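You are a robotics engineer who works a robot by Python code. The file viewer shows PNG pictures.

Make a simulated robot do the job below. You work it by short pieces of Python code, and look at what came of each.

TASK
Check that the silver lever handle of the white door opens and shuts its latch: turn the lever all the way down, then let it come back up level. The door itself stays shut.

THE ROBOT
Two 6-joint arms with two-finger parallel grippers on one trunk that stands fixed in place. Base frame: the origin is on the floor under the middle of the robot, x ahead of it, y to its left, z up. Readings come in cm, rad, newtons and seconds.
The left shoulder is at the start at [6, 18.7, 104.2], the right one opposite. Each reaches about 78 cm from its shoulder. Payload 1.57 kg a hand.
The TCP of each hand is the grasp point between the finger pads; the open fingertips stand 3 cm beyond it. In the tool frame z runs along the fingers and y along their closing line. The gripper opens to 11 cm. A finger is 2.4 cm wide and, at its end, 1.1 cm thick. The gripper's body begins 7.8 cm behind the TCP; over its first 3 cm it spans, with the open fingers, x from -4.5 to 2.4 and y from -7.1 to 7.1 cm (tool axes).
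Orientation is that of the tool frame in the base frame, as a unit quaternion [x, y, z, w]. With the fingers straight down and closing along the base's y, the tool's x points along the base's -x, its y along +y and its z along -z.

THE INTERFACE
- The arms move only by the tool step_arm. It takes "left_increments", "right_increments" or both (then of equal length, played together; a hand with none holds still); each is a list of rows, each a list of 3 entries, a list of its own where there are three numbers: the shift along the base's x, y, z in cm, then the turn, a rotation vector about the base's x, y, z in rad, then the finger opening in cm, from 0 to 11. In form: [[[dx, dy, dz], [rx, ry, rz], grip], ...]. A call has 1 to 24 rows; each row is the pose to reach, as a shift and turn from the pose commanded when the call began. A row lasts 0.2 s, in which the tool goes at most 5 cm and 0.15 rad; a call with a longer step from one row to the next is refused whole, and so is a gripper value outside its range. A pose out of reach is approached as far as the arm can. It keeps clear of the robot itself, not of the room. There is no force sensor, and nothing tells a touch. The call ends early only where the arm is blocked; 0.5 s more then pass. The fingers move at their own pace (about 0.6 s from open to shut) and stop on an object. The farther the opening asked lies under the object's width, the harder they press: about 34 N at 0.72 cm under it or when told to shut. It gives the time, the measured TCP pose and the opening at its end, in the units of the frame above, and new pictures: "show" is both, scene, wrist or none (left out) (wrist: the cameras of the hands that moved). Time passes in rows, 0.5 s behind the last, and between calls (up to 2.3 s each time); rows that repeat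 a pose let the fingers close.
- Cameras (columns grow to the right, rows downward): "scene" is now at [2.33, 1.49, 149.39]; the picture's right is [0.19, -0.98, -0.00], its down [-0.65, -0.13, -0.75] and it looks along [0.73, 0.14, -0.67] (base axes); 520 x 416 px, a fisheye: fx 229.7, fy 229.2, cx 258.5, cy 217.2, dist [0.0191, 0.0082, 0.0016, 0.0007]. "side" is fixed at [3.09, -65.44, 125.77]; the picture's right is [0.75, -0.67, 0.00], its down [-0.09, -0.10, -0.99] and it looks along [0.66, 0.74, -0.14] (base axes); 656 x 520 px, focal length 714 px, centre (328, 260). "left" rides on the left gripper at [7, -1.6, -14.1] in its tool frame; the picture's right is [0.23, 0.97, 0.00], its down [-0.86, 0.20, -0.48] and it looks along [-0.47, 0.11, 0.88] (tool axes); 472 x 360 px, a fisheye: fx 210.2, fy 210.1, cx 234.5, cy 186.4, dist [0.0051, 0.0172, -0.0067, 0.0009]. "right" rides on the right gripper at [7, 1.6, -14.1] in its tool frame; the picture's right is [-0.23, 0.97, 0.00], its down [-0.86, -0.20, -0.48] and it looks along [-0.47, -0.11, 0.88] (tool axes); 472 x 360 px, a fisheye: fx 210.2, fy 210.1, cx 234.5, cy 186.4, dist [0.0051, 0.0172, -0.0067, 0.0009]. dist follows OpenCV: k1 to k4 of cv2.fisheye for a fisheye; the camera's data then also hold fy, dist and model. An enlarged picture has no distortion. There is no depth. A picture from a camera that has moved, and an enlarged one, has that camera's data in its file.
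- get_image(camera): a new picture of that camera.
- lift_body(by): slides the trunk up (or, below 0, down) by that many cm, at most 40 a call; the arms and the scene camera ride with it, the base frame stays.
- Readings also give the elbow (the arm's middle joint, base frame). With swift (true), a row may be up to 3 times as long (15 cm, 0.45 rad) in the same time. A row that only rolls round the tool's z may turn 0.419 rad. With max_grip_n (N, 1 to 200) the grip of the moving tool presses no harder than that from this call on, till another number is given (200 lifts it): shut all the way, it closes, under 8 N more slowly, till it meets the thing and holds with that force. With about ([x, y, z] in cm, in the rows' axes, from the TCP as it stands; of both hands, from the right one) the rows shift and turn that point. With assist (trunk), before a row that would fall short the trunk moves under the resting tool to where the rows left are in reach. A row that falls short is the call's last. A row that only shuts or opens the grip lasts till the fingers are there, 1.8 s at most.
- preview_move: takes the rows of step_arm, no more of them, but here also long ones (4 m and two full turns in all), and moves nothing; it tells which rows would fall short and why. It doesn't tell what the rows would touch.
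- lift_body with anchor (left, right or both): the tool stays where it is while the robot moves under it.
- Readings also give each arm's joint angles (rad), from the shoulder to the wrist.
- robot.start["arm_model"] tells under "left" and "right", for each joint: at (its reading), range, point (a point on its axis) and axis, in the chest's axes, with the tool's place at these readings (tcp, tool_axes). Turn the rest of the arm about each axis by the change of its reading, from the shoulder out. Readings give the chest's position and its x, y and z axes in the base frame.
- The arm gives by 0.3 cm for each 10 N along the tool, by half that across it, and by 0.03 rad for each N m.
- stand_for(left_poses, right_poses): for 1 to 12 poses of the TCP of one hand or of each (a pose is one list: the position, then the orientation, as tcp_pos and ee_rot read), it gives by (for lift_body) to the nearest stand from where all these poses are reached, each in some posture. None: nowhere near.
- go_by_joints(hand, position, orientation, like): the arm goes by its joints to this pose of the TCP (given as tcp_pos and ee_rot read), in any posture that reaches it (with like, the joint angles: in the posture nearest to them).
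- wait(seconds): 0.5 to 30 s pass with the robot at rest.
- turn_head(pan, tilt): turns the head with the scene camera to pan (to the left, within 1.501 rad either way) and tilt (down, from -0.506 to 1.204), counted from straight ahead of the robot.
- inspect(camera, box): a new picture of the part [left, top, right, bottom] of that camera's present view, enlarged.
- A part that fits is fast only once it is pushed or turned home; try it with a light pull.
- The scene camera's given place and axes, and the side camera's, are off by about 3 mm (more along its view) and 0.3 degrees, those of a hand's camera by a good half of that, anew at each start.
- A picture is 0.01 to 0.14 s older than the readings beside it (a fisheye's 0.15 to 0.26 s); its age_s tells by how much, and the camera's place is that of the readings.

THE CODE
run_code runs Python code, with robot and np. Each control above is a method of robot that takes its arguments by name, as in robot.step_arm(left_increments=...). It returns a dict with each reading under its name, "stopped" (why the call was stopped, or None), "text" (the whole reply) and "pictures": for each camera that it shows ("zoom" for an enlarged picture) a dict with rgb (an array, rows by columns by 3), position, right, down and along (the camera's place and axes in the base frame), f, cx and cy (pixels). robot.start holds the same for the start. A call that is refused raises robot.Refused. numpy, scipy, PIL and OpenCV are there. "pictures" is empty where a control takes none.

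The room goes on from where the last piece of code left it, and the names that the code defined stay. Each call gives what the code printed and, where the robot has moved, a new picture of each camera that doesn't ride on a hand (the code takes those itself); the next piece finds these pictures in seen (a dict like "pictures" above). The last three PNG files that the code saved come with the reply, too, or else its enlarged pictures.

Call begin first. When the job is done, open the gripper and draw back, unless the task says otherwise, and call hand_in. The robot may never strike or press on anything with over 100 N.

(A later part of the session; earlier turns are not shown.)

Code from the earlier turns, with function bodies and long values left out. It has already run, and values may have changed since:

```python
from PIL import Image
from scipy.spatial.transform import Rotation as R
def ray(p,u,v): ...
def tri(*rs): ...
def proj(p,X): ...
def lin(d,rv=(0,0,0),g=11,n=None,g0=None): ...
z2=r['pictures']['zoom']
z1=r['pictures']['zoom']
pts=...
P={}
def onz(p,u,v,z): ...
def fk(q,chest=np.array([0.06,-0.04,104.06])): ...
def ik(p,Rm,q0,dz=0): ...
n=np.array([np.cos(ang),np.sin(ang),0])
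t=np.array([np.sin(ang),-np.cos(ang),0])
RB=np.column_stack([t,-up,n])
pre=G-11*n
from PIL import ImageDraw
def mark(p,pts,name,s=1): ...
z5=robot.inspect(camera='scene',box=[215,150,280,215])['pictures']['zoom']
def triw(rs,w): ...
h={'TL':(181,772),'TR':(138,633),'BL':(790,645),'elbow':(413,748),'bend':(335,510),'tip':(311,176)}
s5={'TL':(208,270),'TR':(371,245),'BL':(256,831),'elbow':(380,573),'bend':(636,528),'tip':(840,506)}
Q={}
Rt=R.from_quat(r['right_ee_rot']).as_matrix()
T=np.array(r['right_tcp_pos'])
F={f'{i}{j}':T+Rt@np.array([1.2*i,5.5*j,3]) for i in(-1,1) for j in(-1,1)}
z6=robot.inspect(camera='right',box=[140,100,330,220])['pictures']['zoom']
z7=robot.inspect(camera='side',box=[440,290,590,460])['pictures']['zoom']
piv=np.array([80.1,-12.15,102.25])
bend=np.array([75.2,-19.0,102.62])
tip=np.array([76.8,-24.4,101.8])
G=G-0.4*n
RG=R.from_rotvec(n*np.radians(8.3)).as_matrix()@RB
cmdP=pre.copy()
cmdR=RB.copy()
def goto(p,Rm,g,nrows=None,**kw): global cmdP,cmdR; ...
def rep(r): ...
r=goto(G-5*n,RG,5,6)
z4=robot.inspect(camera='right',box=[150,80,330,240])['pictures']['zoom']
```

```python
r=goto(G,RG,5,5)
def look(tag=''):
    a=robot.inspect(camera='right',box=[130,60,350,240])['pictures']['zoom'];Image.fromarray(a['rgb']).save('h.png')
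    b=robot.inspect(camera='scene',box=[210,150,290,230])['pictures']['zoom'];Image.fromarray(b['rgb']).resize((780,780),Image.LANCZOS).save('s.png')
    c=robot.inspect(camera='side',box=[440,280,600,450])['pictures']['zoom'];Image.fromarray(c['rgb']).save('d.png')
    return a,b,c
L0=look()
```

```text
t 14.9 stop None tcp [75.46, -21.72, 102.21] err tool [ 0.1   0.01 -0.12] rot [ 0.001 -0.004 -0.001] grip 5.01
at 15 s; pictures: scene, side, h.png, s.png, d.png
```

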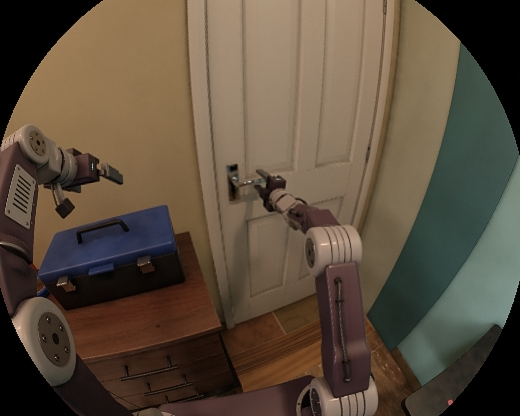

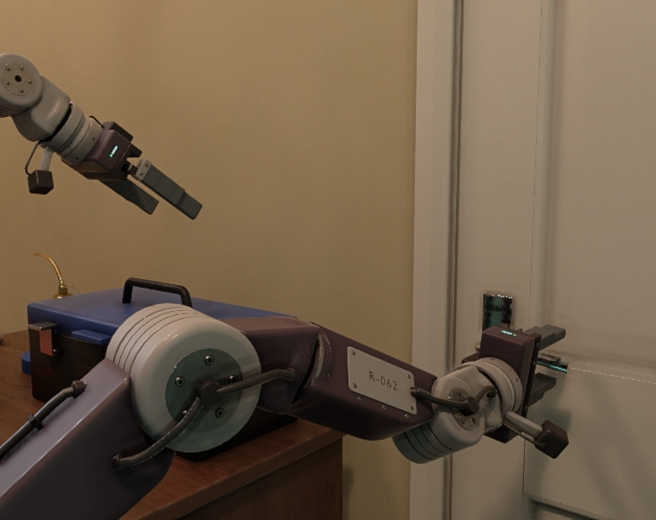

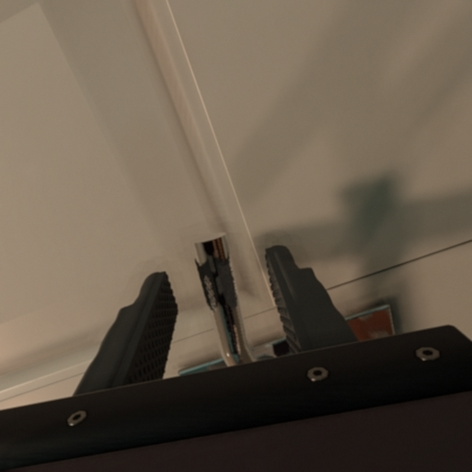

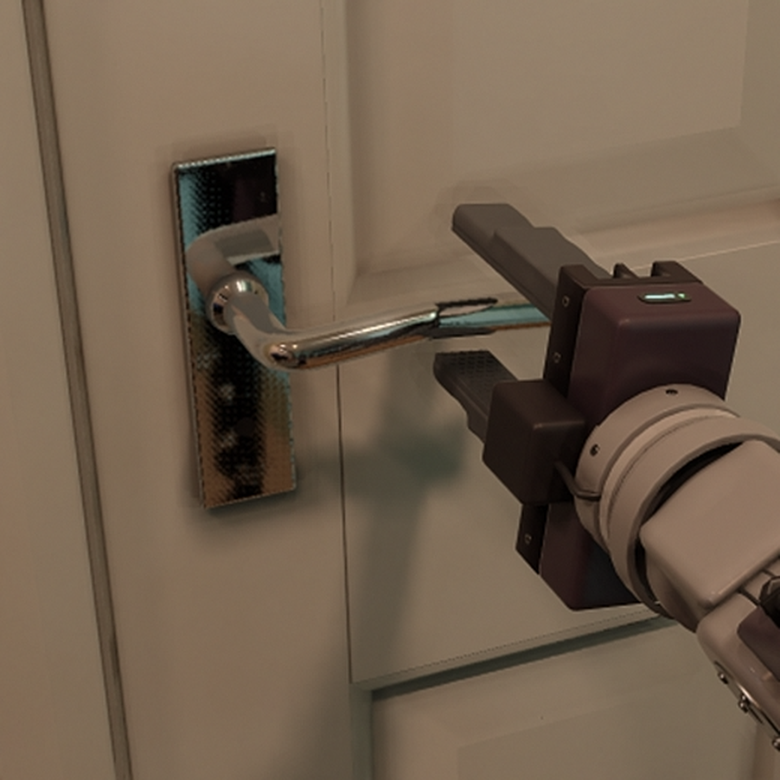

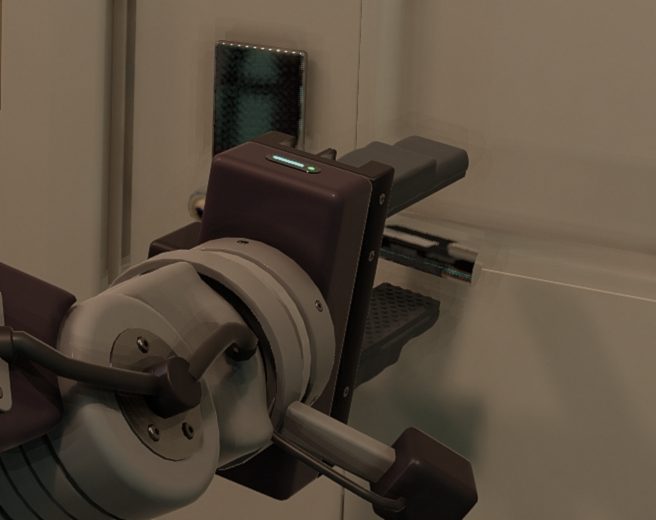

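```python
r=goto(G,RG,2.4,2)
r=goto(G,RG,0,5,max_grip_n=25)
L1=look()
```

```text
t 15.7 stop None tcp [75.46, -21.7, 102.22] err tool [ 0.08  0.   -0.11] rot [ 0.001 -0.004 -0.001] grip 2.37
t 17.3 stop None tcp [75.54, -21.62, 102.07] err tool [ 0.04  0.16 -0.02] rot [-0.006 -0.002 -0.002] grip 1.58
at 17 s; pictures: scene, side, h.png, s.png, d.png
```

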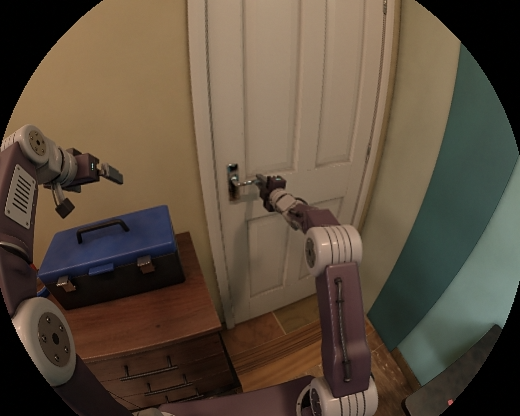

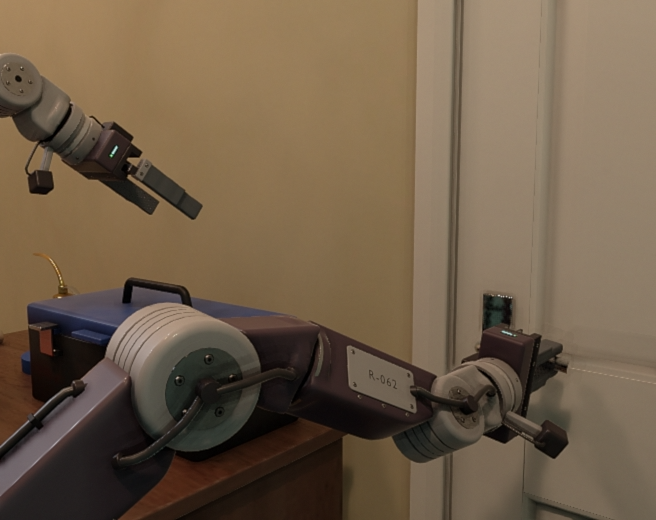

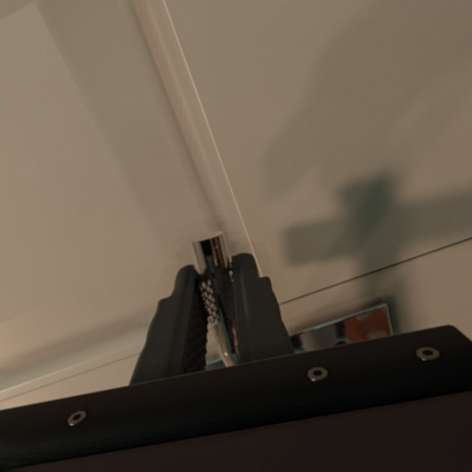

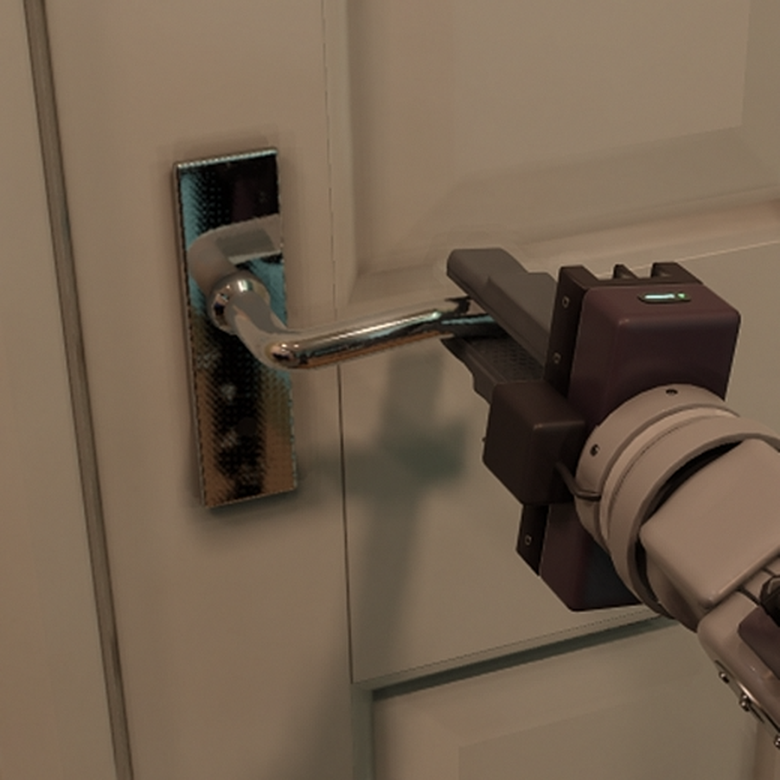

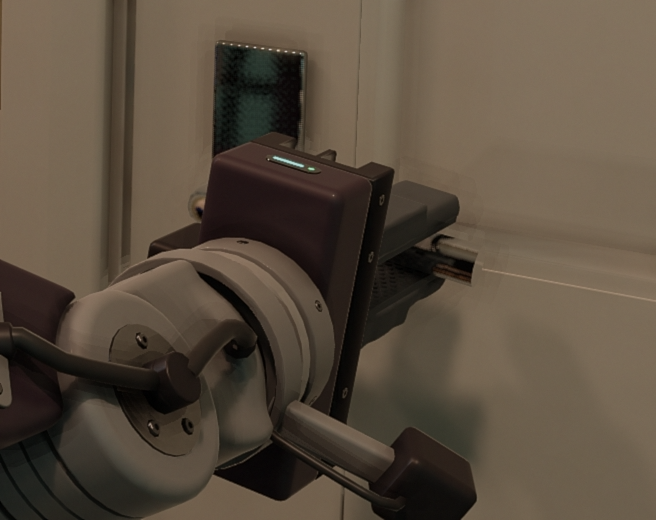

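```python
piv=np.array([80.1,-12.15,102.1]);G0=G+np.array([0,0,-0.16])
log=[]
def pose(th):
    Rr=R.from_rotvec(n*np.radians(th)).as_matrix();return piv+Rr@(G0-piv),Rr@RG
def meas(r):
    d=np.array(r['right_tcp_pos'])-piv;d0=G0-piv
    return np.degrees(np.arctan2(-d[2],d@t)-np.arctan2(-d0[2],d0@t)),np.hypot(d[2],d@t),d@n
def turn(th,nrows=2):
    p,Rm=pose(th);print('cmd',th,end=' ');r=goto(p,Rm,0,nrows);m=meas(r);print('    angle %.1f lag %.1f radius %.2f depth %.2f'%(m[0],th-m[0],m[1],m[2]));log.append((th,)+m);return r,th-m[0]
for th in (3,6,10,14,18,22):
    r,lag=turn(th)
    if lag>3 or r['stopped']:break
L=look()
```

```text
cmd 3 t 18.3 stop None tcp [75.48, -21.74, 101.83] err tool [ 0.09 -0.23 -0.1 ] rot [ 0.004 -0.002 -0.003] grip 1.58
    angle 1.6 lag 1.4 radius 8.70 depth -6.14
cmd 6 t 19.0 stop None tcp [75.39, -21.61, 101.26] err tool [ 0.01 -0.09 -0.17] rot [-0.     0.001  0.001] grip 1.58
    angle 5.4 lag 0.6 radius 8.59 depth -6.21
cmd 10 t 19.6 stop None tcp [75.52, -21.39, 100.66] err tool [-0.1  -0.04 -0.  ] rot [-0.     0.002  0.002] grip 1.58
    angle 9.6 lag 0.4 radius 8.48 depth -6.04
cmd 14 t 20.3 stop None tcp [75.5, -21.38, 100.13] err tool [-0.02 -0.13 -0.02] rot [-0.002  0.003 -0.003] grip 1.58
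    angle 13.1 lag 0.9 radius 8.57 depth -6.06
cmd 18 t 21.2 stop None tcp [75.37, -21.3, 99.39] err tool [ 0.1  -0.01 -0.13] rot [-0.002  0.002 -0.003] grip 1.58
    angle 18.0 lag -0.0 radius 8.68 depth -6.18
cmd 22 t 21.9 stop None tcp [75.37, -20.96, 98.93] err tool [-0.06 -0.04 -0.08] rot [-0.     0.002 -0.003] grip 1.58
    angle 21.7 lag 0.3 radius 8.52 depth -6.12
at 22 s; pictures: scene, side, h.png, s.png, d.png
```

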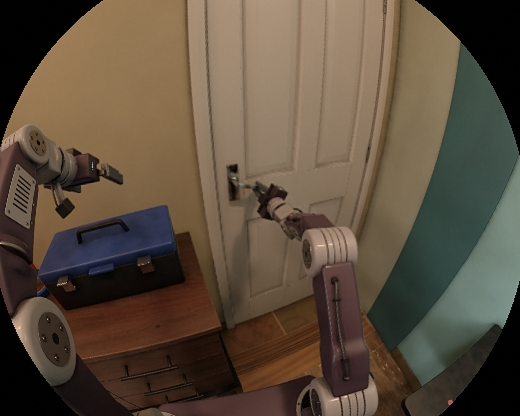

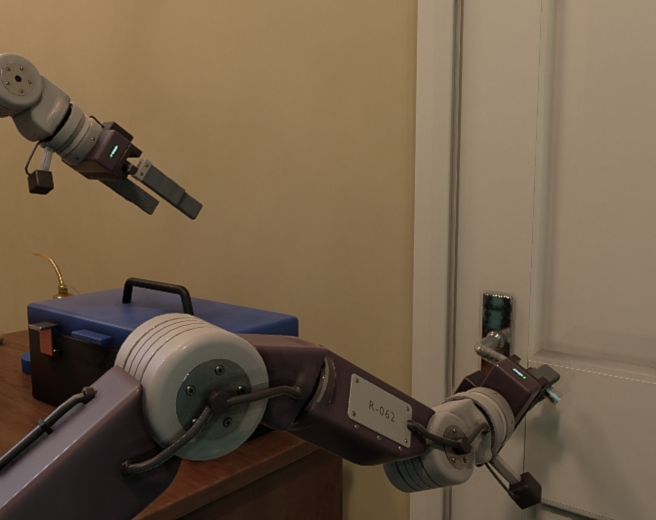

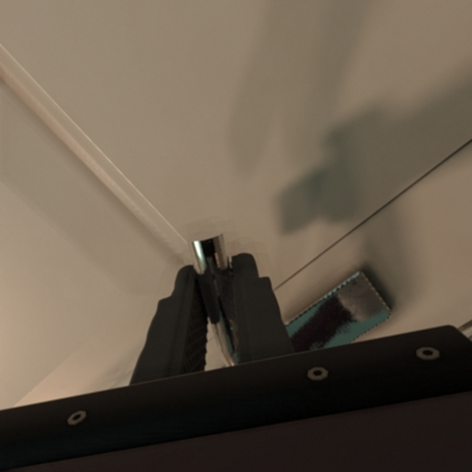

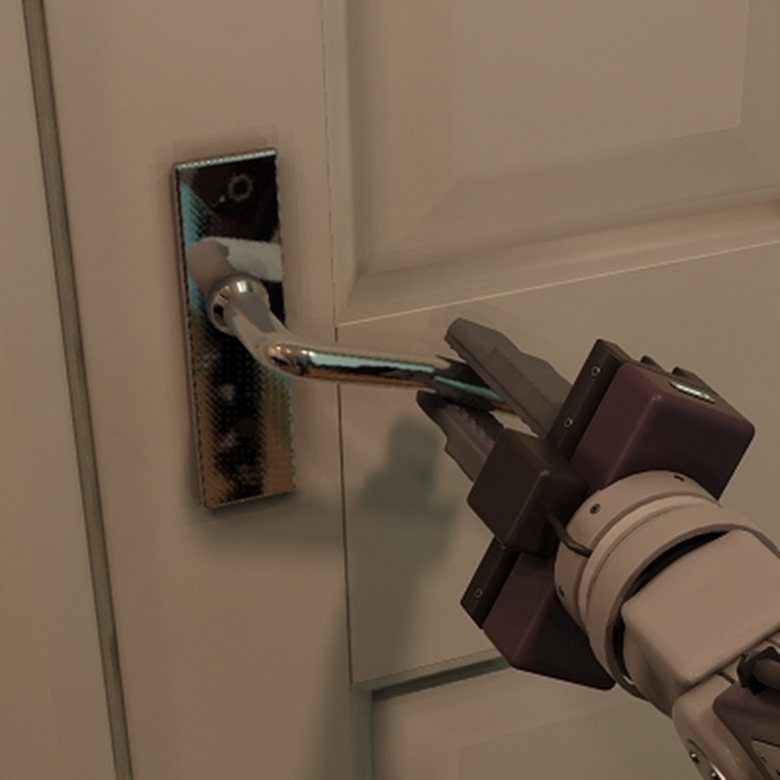

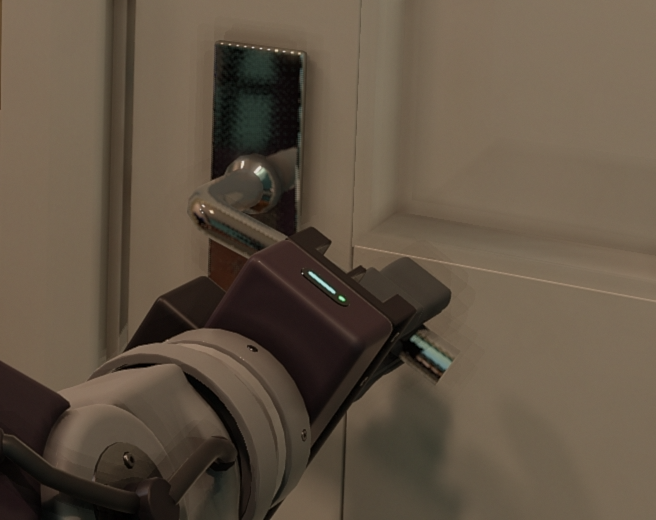

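```python
for th in np.arange(24.5,43,2.5):
    r,lag=turn(th)
    er=(R.from_quat(r['right_ee_rot'])*R.from_matrix(cmdR).inv()).magnitude()
    if lag>1.8 or r['stopped'] or er>0.014 or abs(r['right_grip_width']-1.58)>0.05:break
L=look()
```

```text
cmd 24.5 t 22.6 stop None tcp [75.43, -20.98, 98.56] err tool [ 0.1  -0.11 -0.02] rot [ 0.004  0.003 -0.007] grip 1.58
    angle 23.9 lag 0.6 radius 8.69 depth -6.06
cmd 27.0 t 23.5 stop None tcp [75.4, -20.72, 98.27] err tool [-0.01 -0.1  -0.01] rot [ 0.002  0.003 -0.004] grip 1.58
    angle 26.3 lag 0.7 radius 8.58 depth -6.05
cmd 29.5 t 24.4 stop None tcp [75.33, -20.51, 97.95] err tool [-0.05 -0.08 -0.04] rot [ 0.002  0.    -0.004] grip 1.58
    angle 28.9 lag 0.6 radius 8.53 depth -6.08
cmd 32.0 t 25.1 stop None tcp [75.26, -20.37, 97.56] err tool [ 0.02 -0.05 -0.09] rot [ 0.001  0.001 -0.001] grip 1.58
    angle 31.7 lag 0.3 radius 8.60 depth -6.13
cmd 34.5 t 25.9 stop None tcp [75.37, -20.21, 97.41] err tool [-0.04 -0.22  0.05] rot [0.004 0.003 0.001] grip 1.58
    angle 33.0 lag 1.5 radius 8.57 depth -6.00
cmd 37.0 t 26.5 stop None tcp [75.22, -19.93, 96.87] err tool [ 0.06  0.01 -0.06] rot [ 0.003  0.004 -0.004] grip 1.58
    angle 37.1 lag -0.1 radius 8.63 depth -6.10
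cmd 39.5 t 27.4 stop None tcp [75.08, -19.69, 96.59] err tool [ 0.03  0.02 -0.16] rot [ 0.006  0.001 -0.006] grip 1.58
    angle 39.7 lag -0.2 radius 8.60 depth -6.20
cmd 42.0 t 28.1 stop None tcp [75.08, -19.64, 96.58] err tool [-0.05 -0.31 -0.15] rot [ 0.     0.002 -0.022] grip 1.59
    angle 39.9 lag 2.1 radius 8.57 depth -6.19
at 28 s; pictures: scene, side, h.png, s.png, d.png
```

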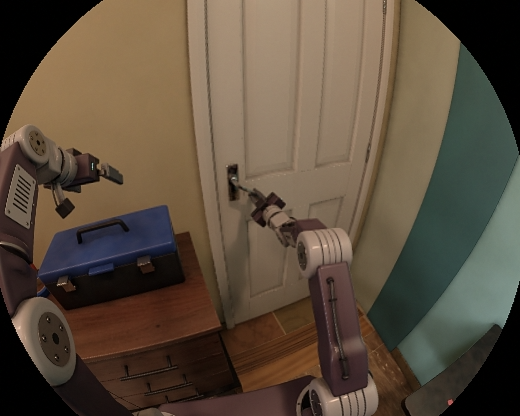

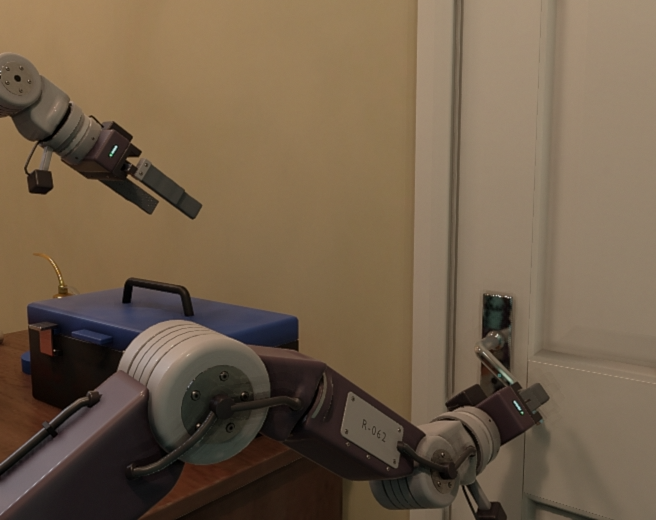

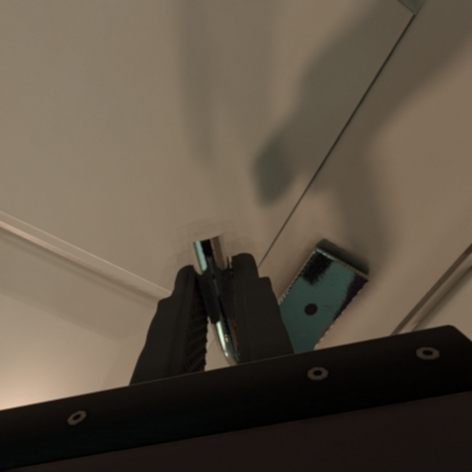

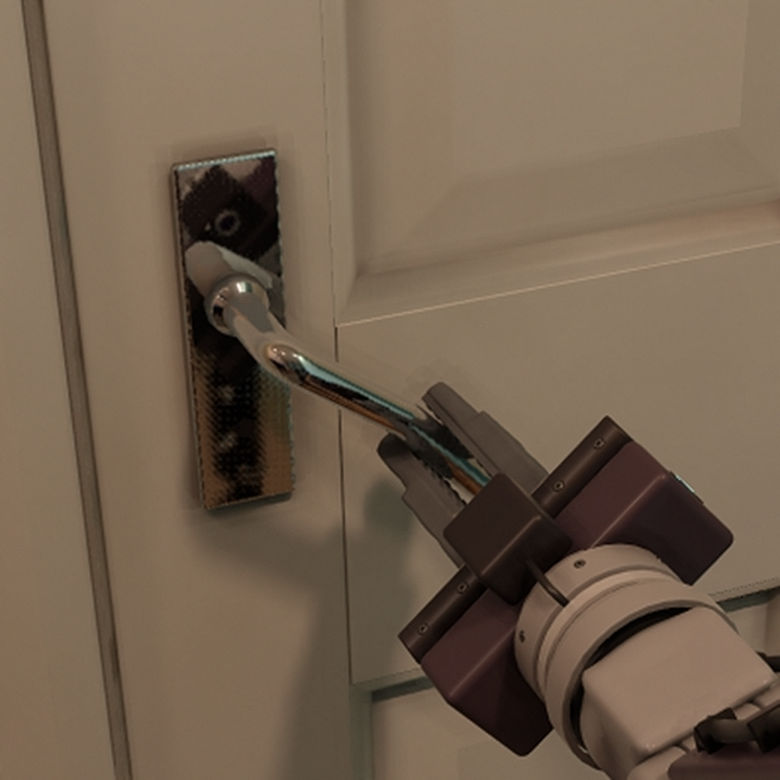

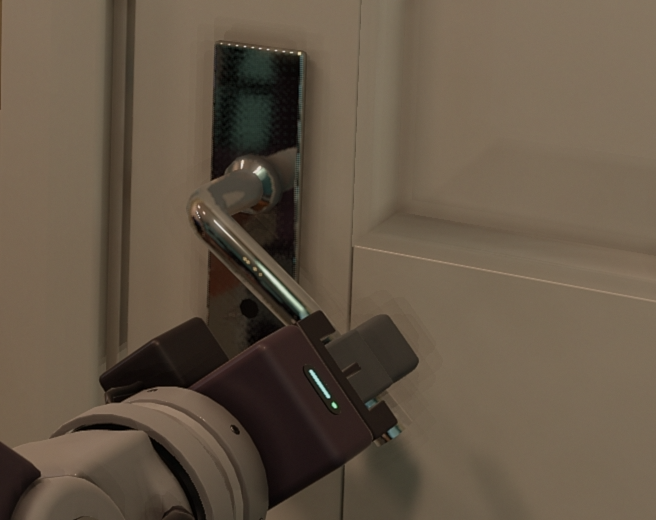

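```python
La=L
r,lag=turn(43.5)
L=look()
a=La[2]['rgb'].astype(float);b=L[2]['rgb'].astype(float)
ov=np.dstack([a.mean(2),b.mean(2),b.mean(2)]);Image.fromarray(np.clip(ov*1.6,0,255).astype('uint8')).resize((1312,1040),Image.LANCZOS).save('d.png')
```

```text
cmd 43.5 t 29.1 stop None tcp [75.07, -19.63, 96.59] err tool [-0.11 -0.53 -0.15] rot [ 0.006 -0.002 -0.018] grip 1.67
    angle 39.9 lag 3.6 radius 8.56 depth -6.20
at 29 s; pictures: scene, side, h.png, s.png, d.png
```

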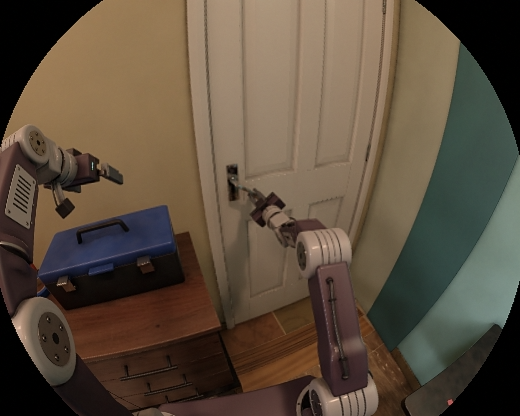

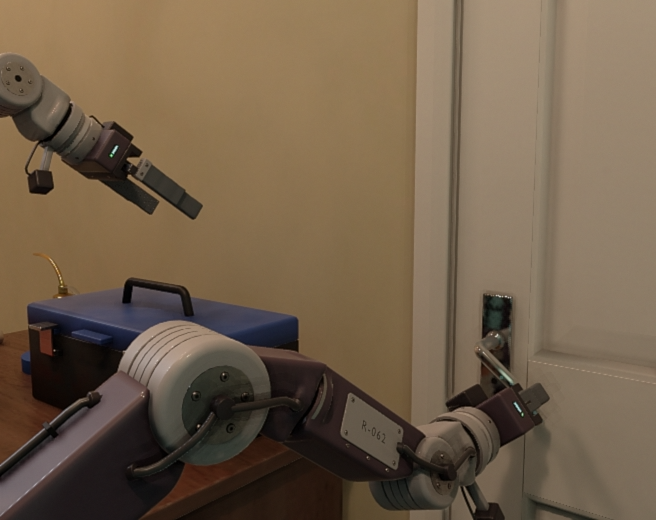

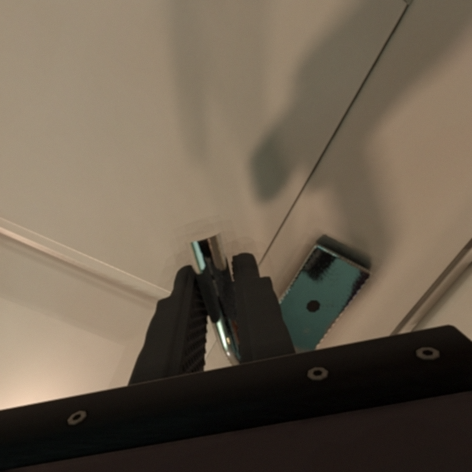

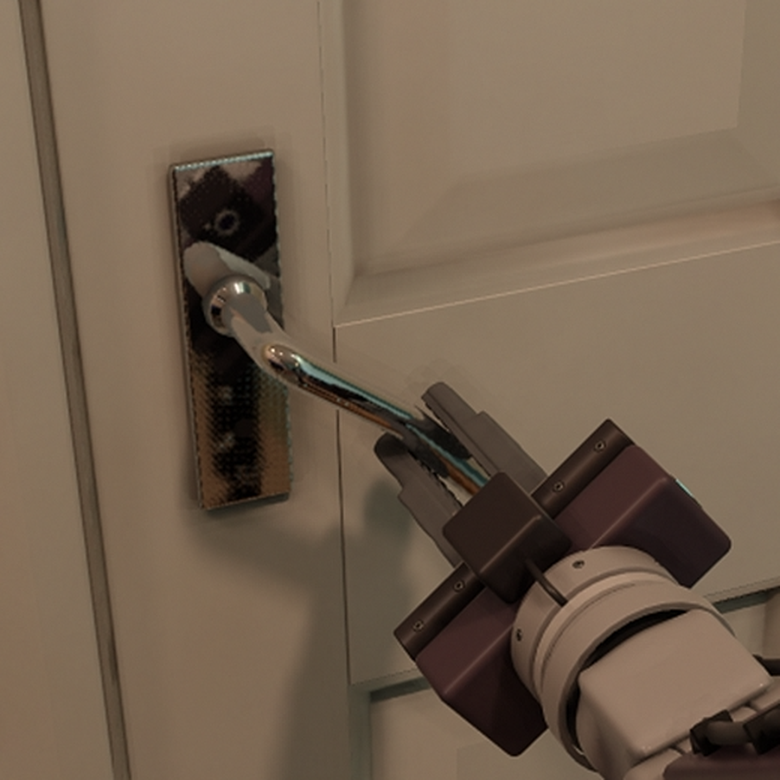

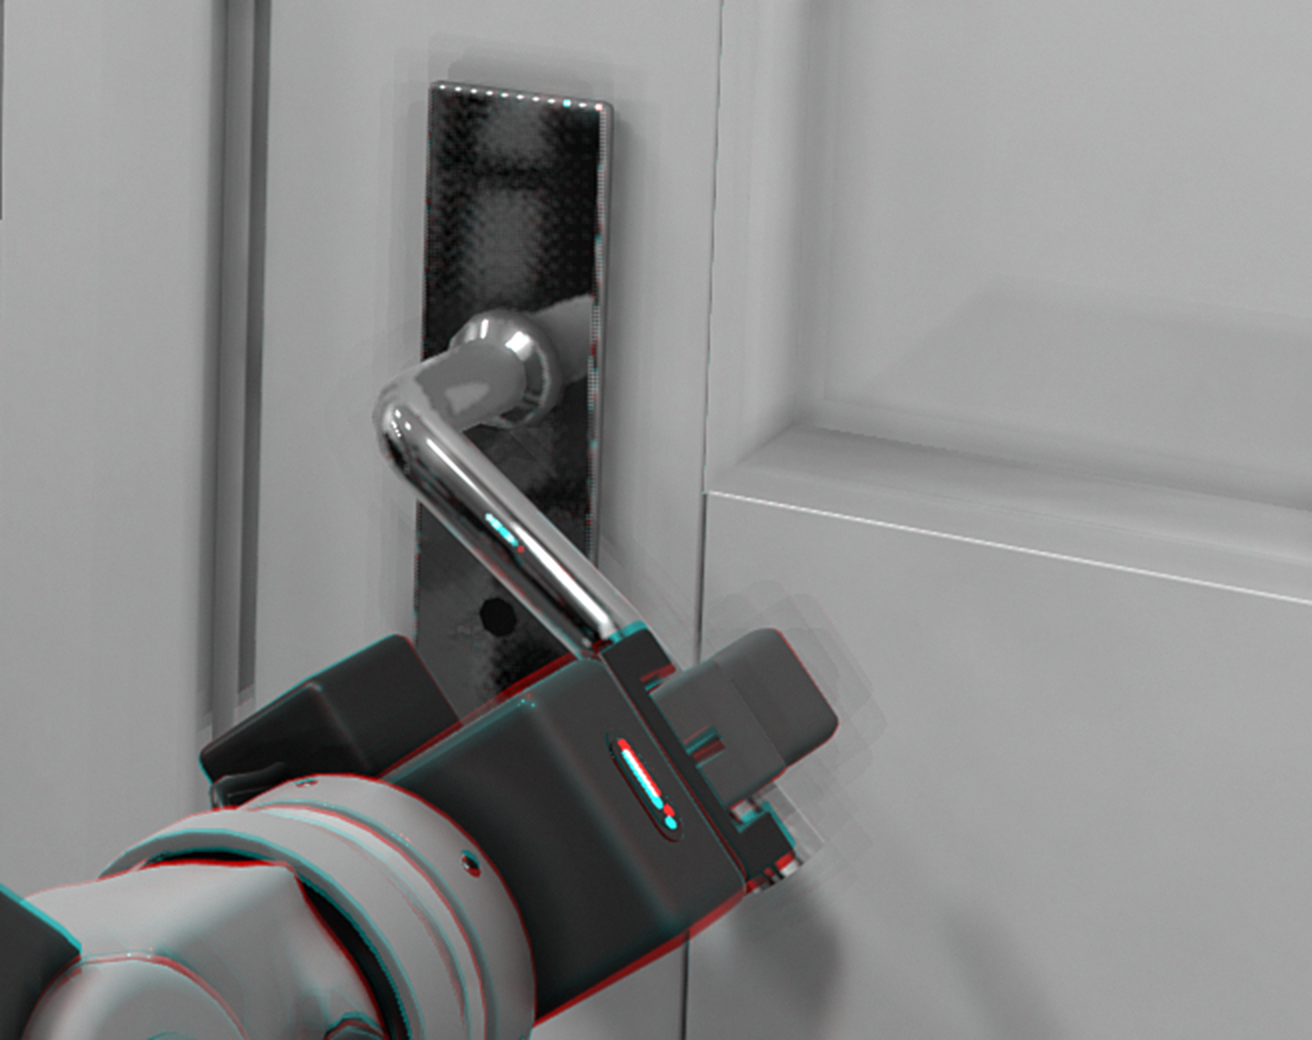

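```python
def arc(ths):
    global cmdP,cmdR
    rows=[]
    for th in ths:
        p,Rm=pose(th);rows.append([(p-cmdP).tolist(),R.from_matrix(Rm@cmdR.T).as_rotvec().tolist(),0])
    r=robot.step_arm(right_increments=rows);cmdP,cmdR=p,Rm;rep(r);print(meas(r));return r
r=arc(np.linspace(41,1,14))
L=look()
```

```text
t 32.3 stop None tcp [75.58, -21.67, 102.0] err tool [ 0.06 -0.09  0.01] rot [-0.001  0.001 -0.001] grip 1.6
(np.float64(0.4931307730739849), np.float64(8.644002203261104), np.float64(-6.029264126741934))
at 32 s; pictures: scene, side, h.png, s.png, d.png
```

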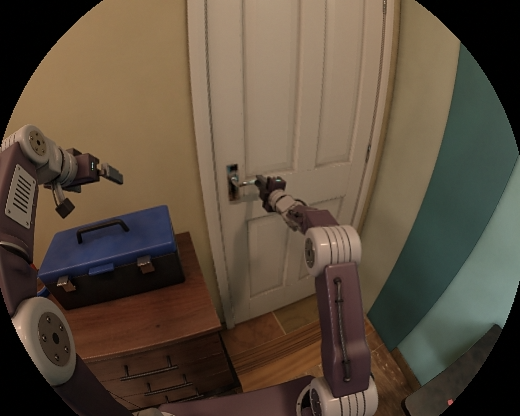

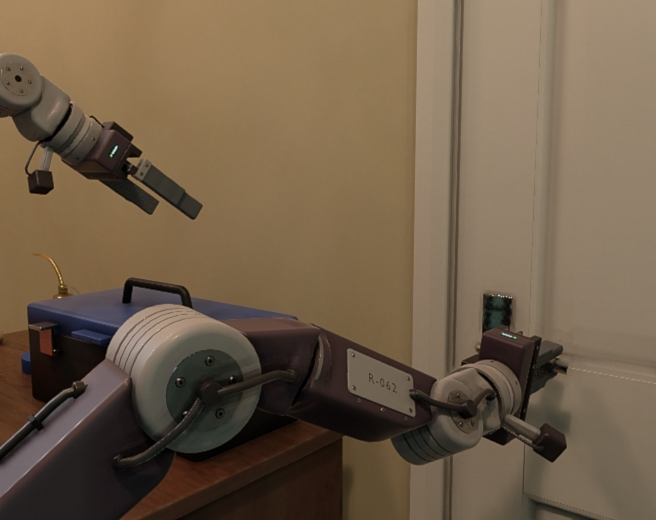

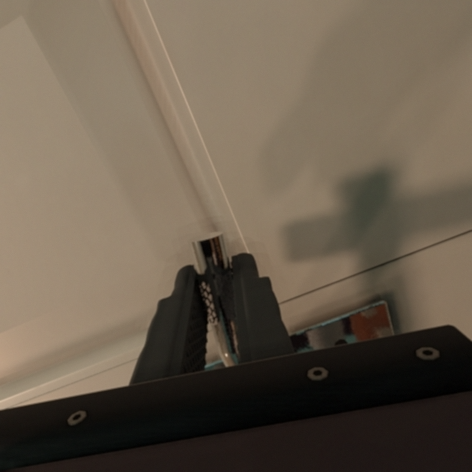

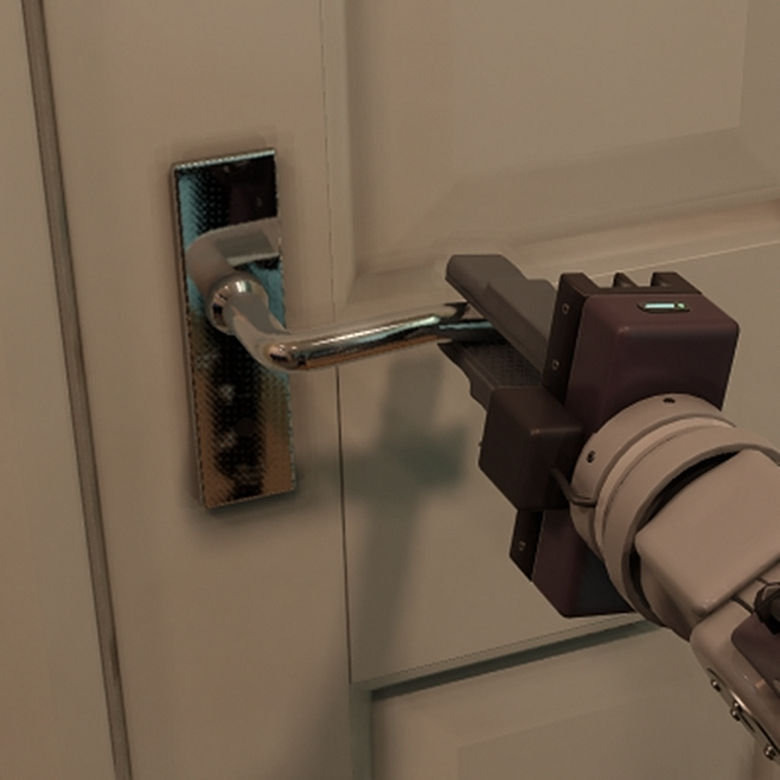

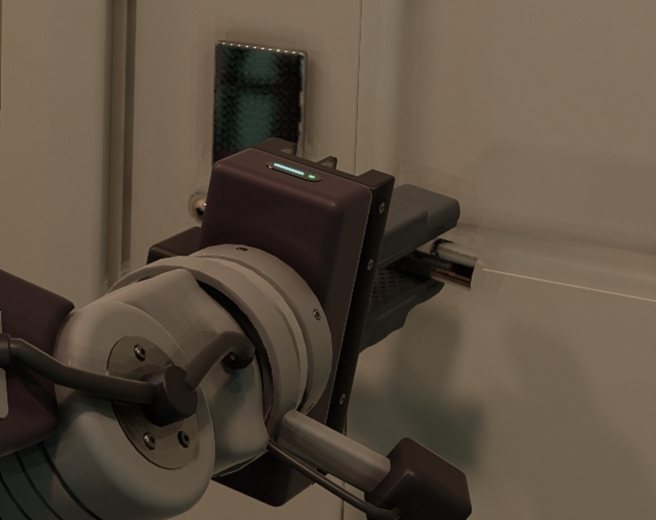

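```python
r=goto(cmdP,cmdR,7,4,max_grip_n=200)
if r['right_grip_width']>6:
    r=goto(cmdP-11*n,cmdR,7,6)
    rows=lin(-3*n+10*t+np.array([0,0,4]),(0,0,0),11,5)
    pv=robot.preview_move(right_increments=rows)['text'];print(pv)
    if pv.startswith('every'): r=goto(cmdP-3*n+10*t+np.array([0,0,4]),cmdR,11,5)
ze=robot.inspect(camera='side',box=[460,280,590,420])['pictures']['zoom']
a=z1['rgb'].astype(float);b=ze['rgb'].astype(float)
ov=np.dstack([a.mean(2),b.mean(2),b.mean(2)]);Image.fromarray(np.clip(ov*1.6,0,255).astype('uint8')).resize((1312,1040),Image.LANCZOS).save('d.png')
b=robot.inspect(camera='scene',box=[210,150,290,230])['pictures']['zoom'];Image.fromarray(b['rgb']).save('s.png')
```

```text
t 33.9 stop None tcp [75.6, -21.64, 101.95] err tool [ 0.04 -0.03  0.04] rot [-0.004  0.002 -0.002] grip 6.96
t 35.6 stop None tcp [64.8, -23.44, 101.96] err tool [ 0.03 -0.04  0.09] rot [-0.004  0.002 -0.002] grip 6.96
every row is in reach
t 37.1 stop None tcp [63.21, -33.74, 106.01] err tool [-0.08 -0.07 -0.18] rot [-0.005  0.003 -0.   ] grip 10.97
at 37 s; pictures: scene, side, d.png, s.png
```

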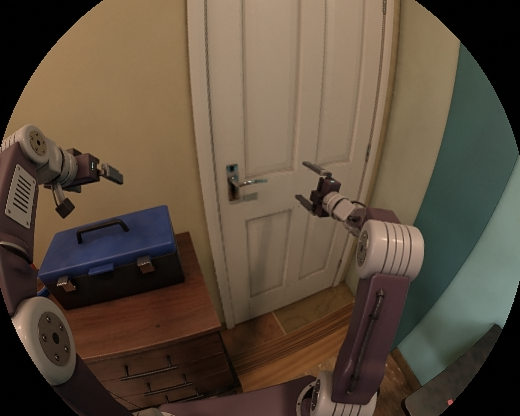

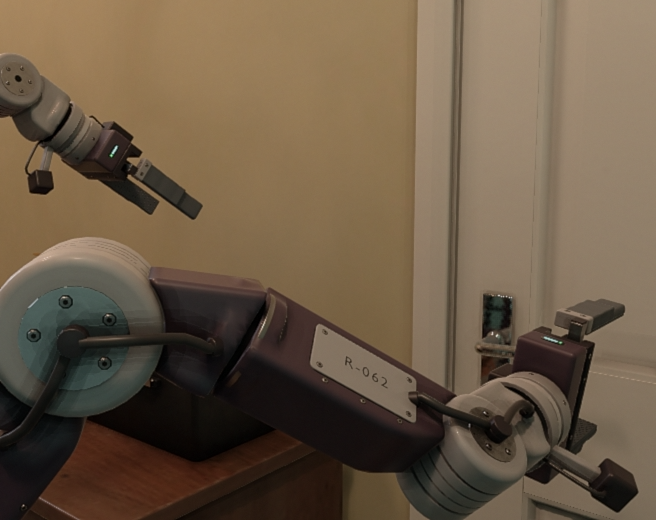

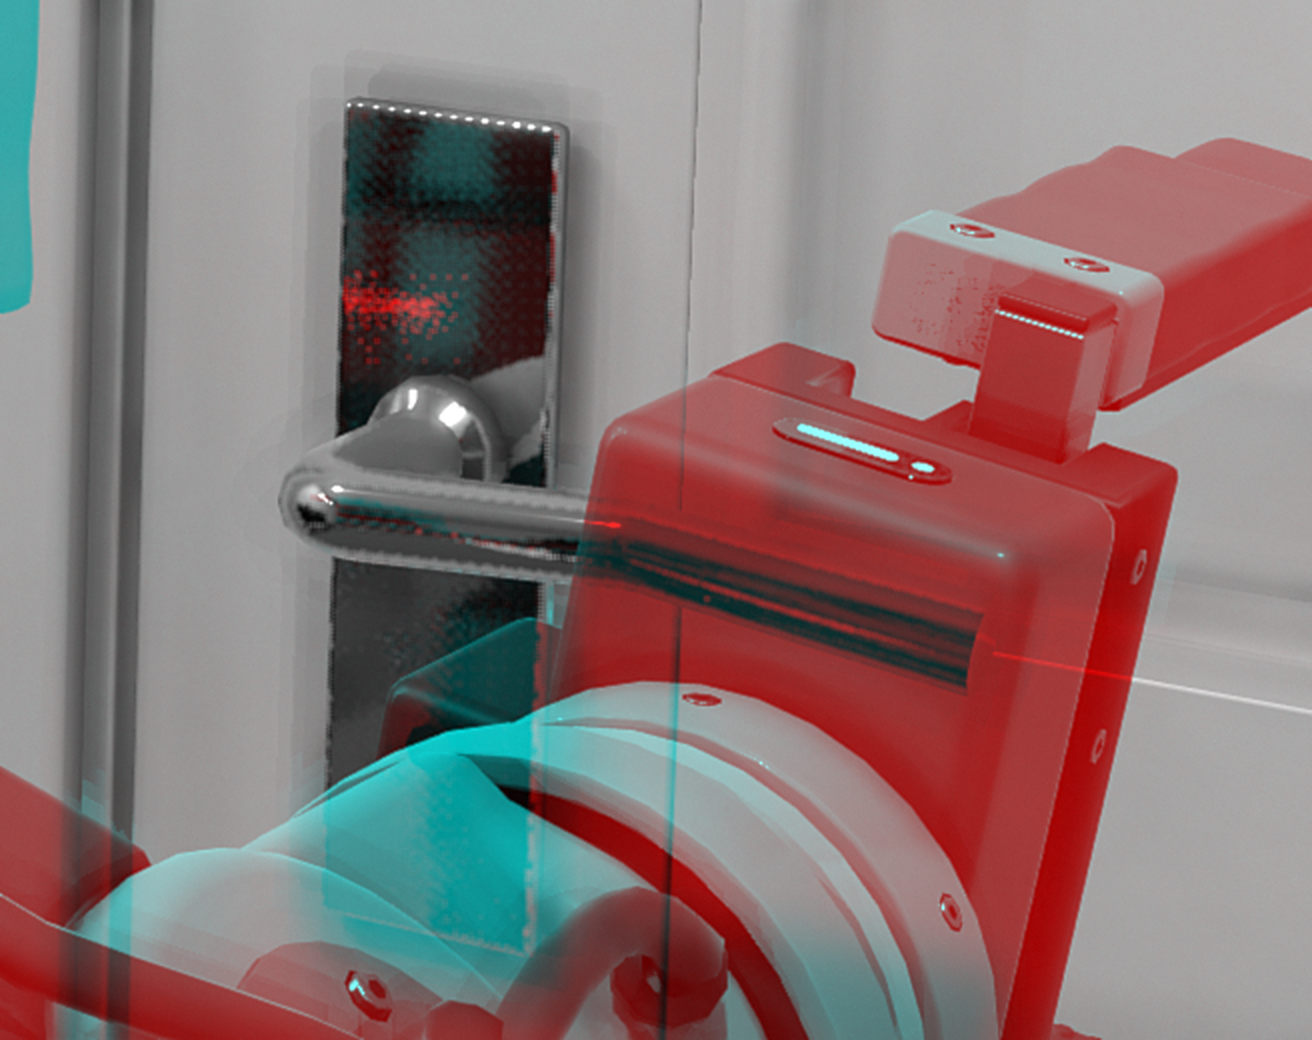

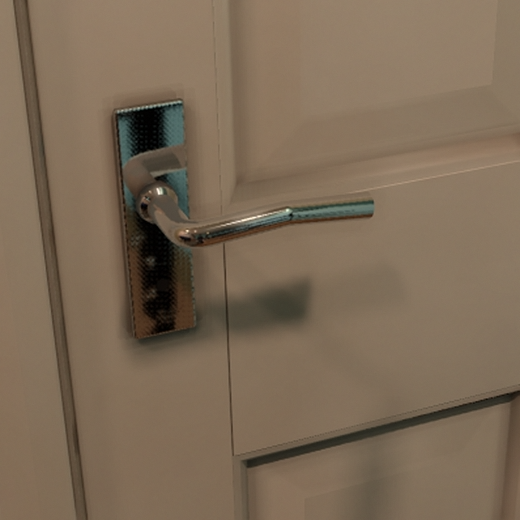

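Request:
hand_in()

```text
Handed in.
```

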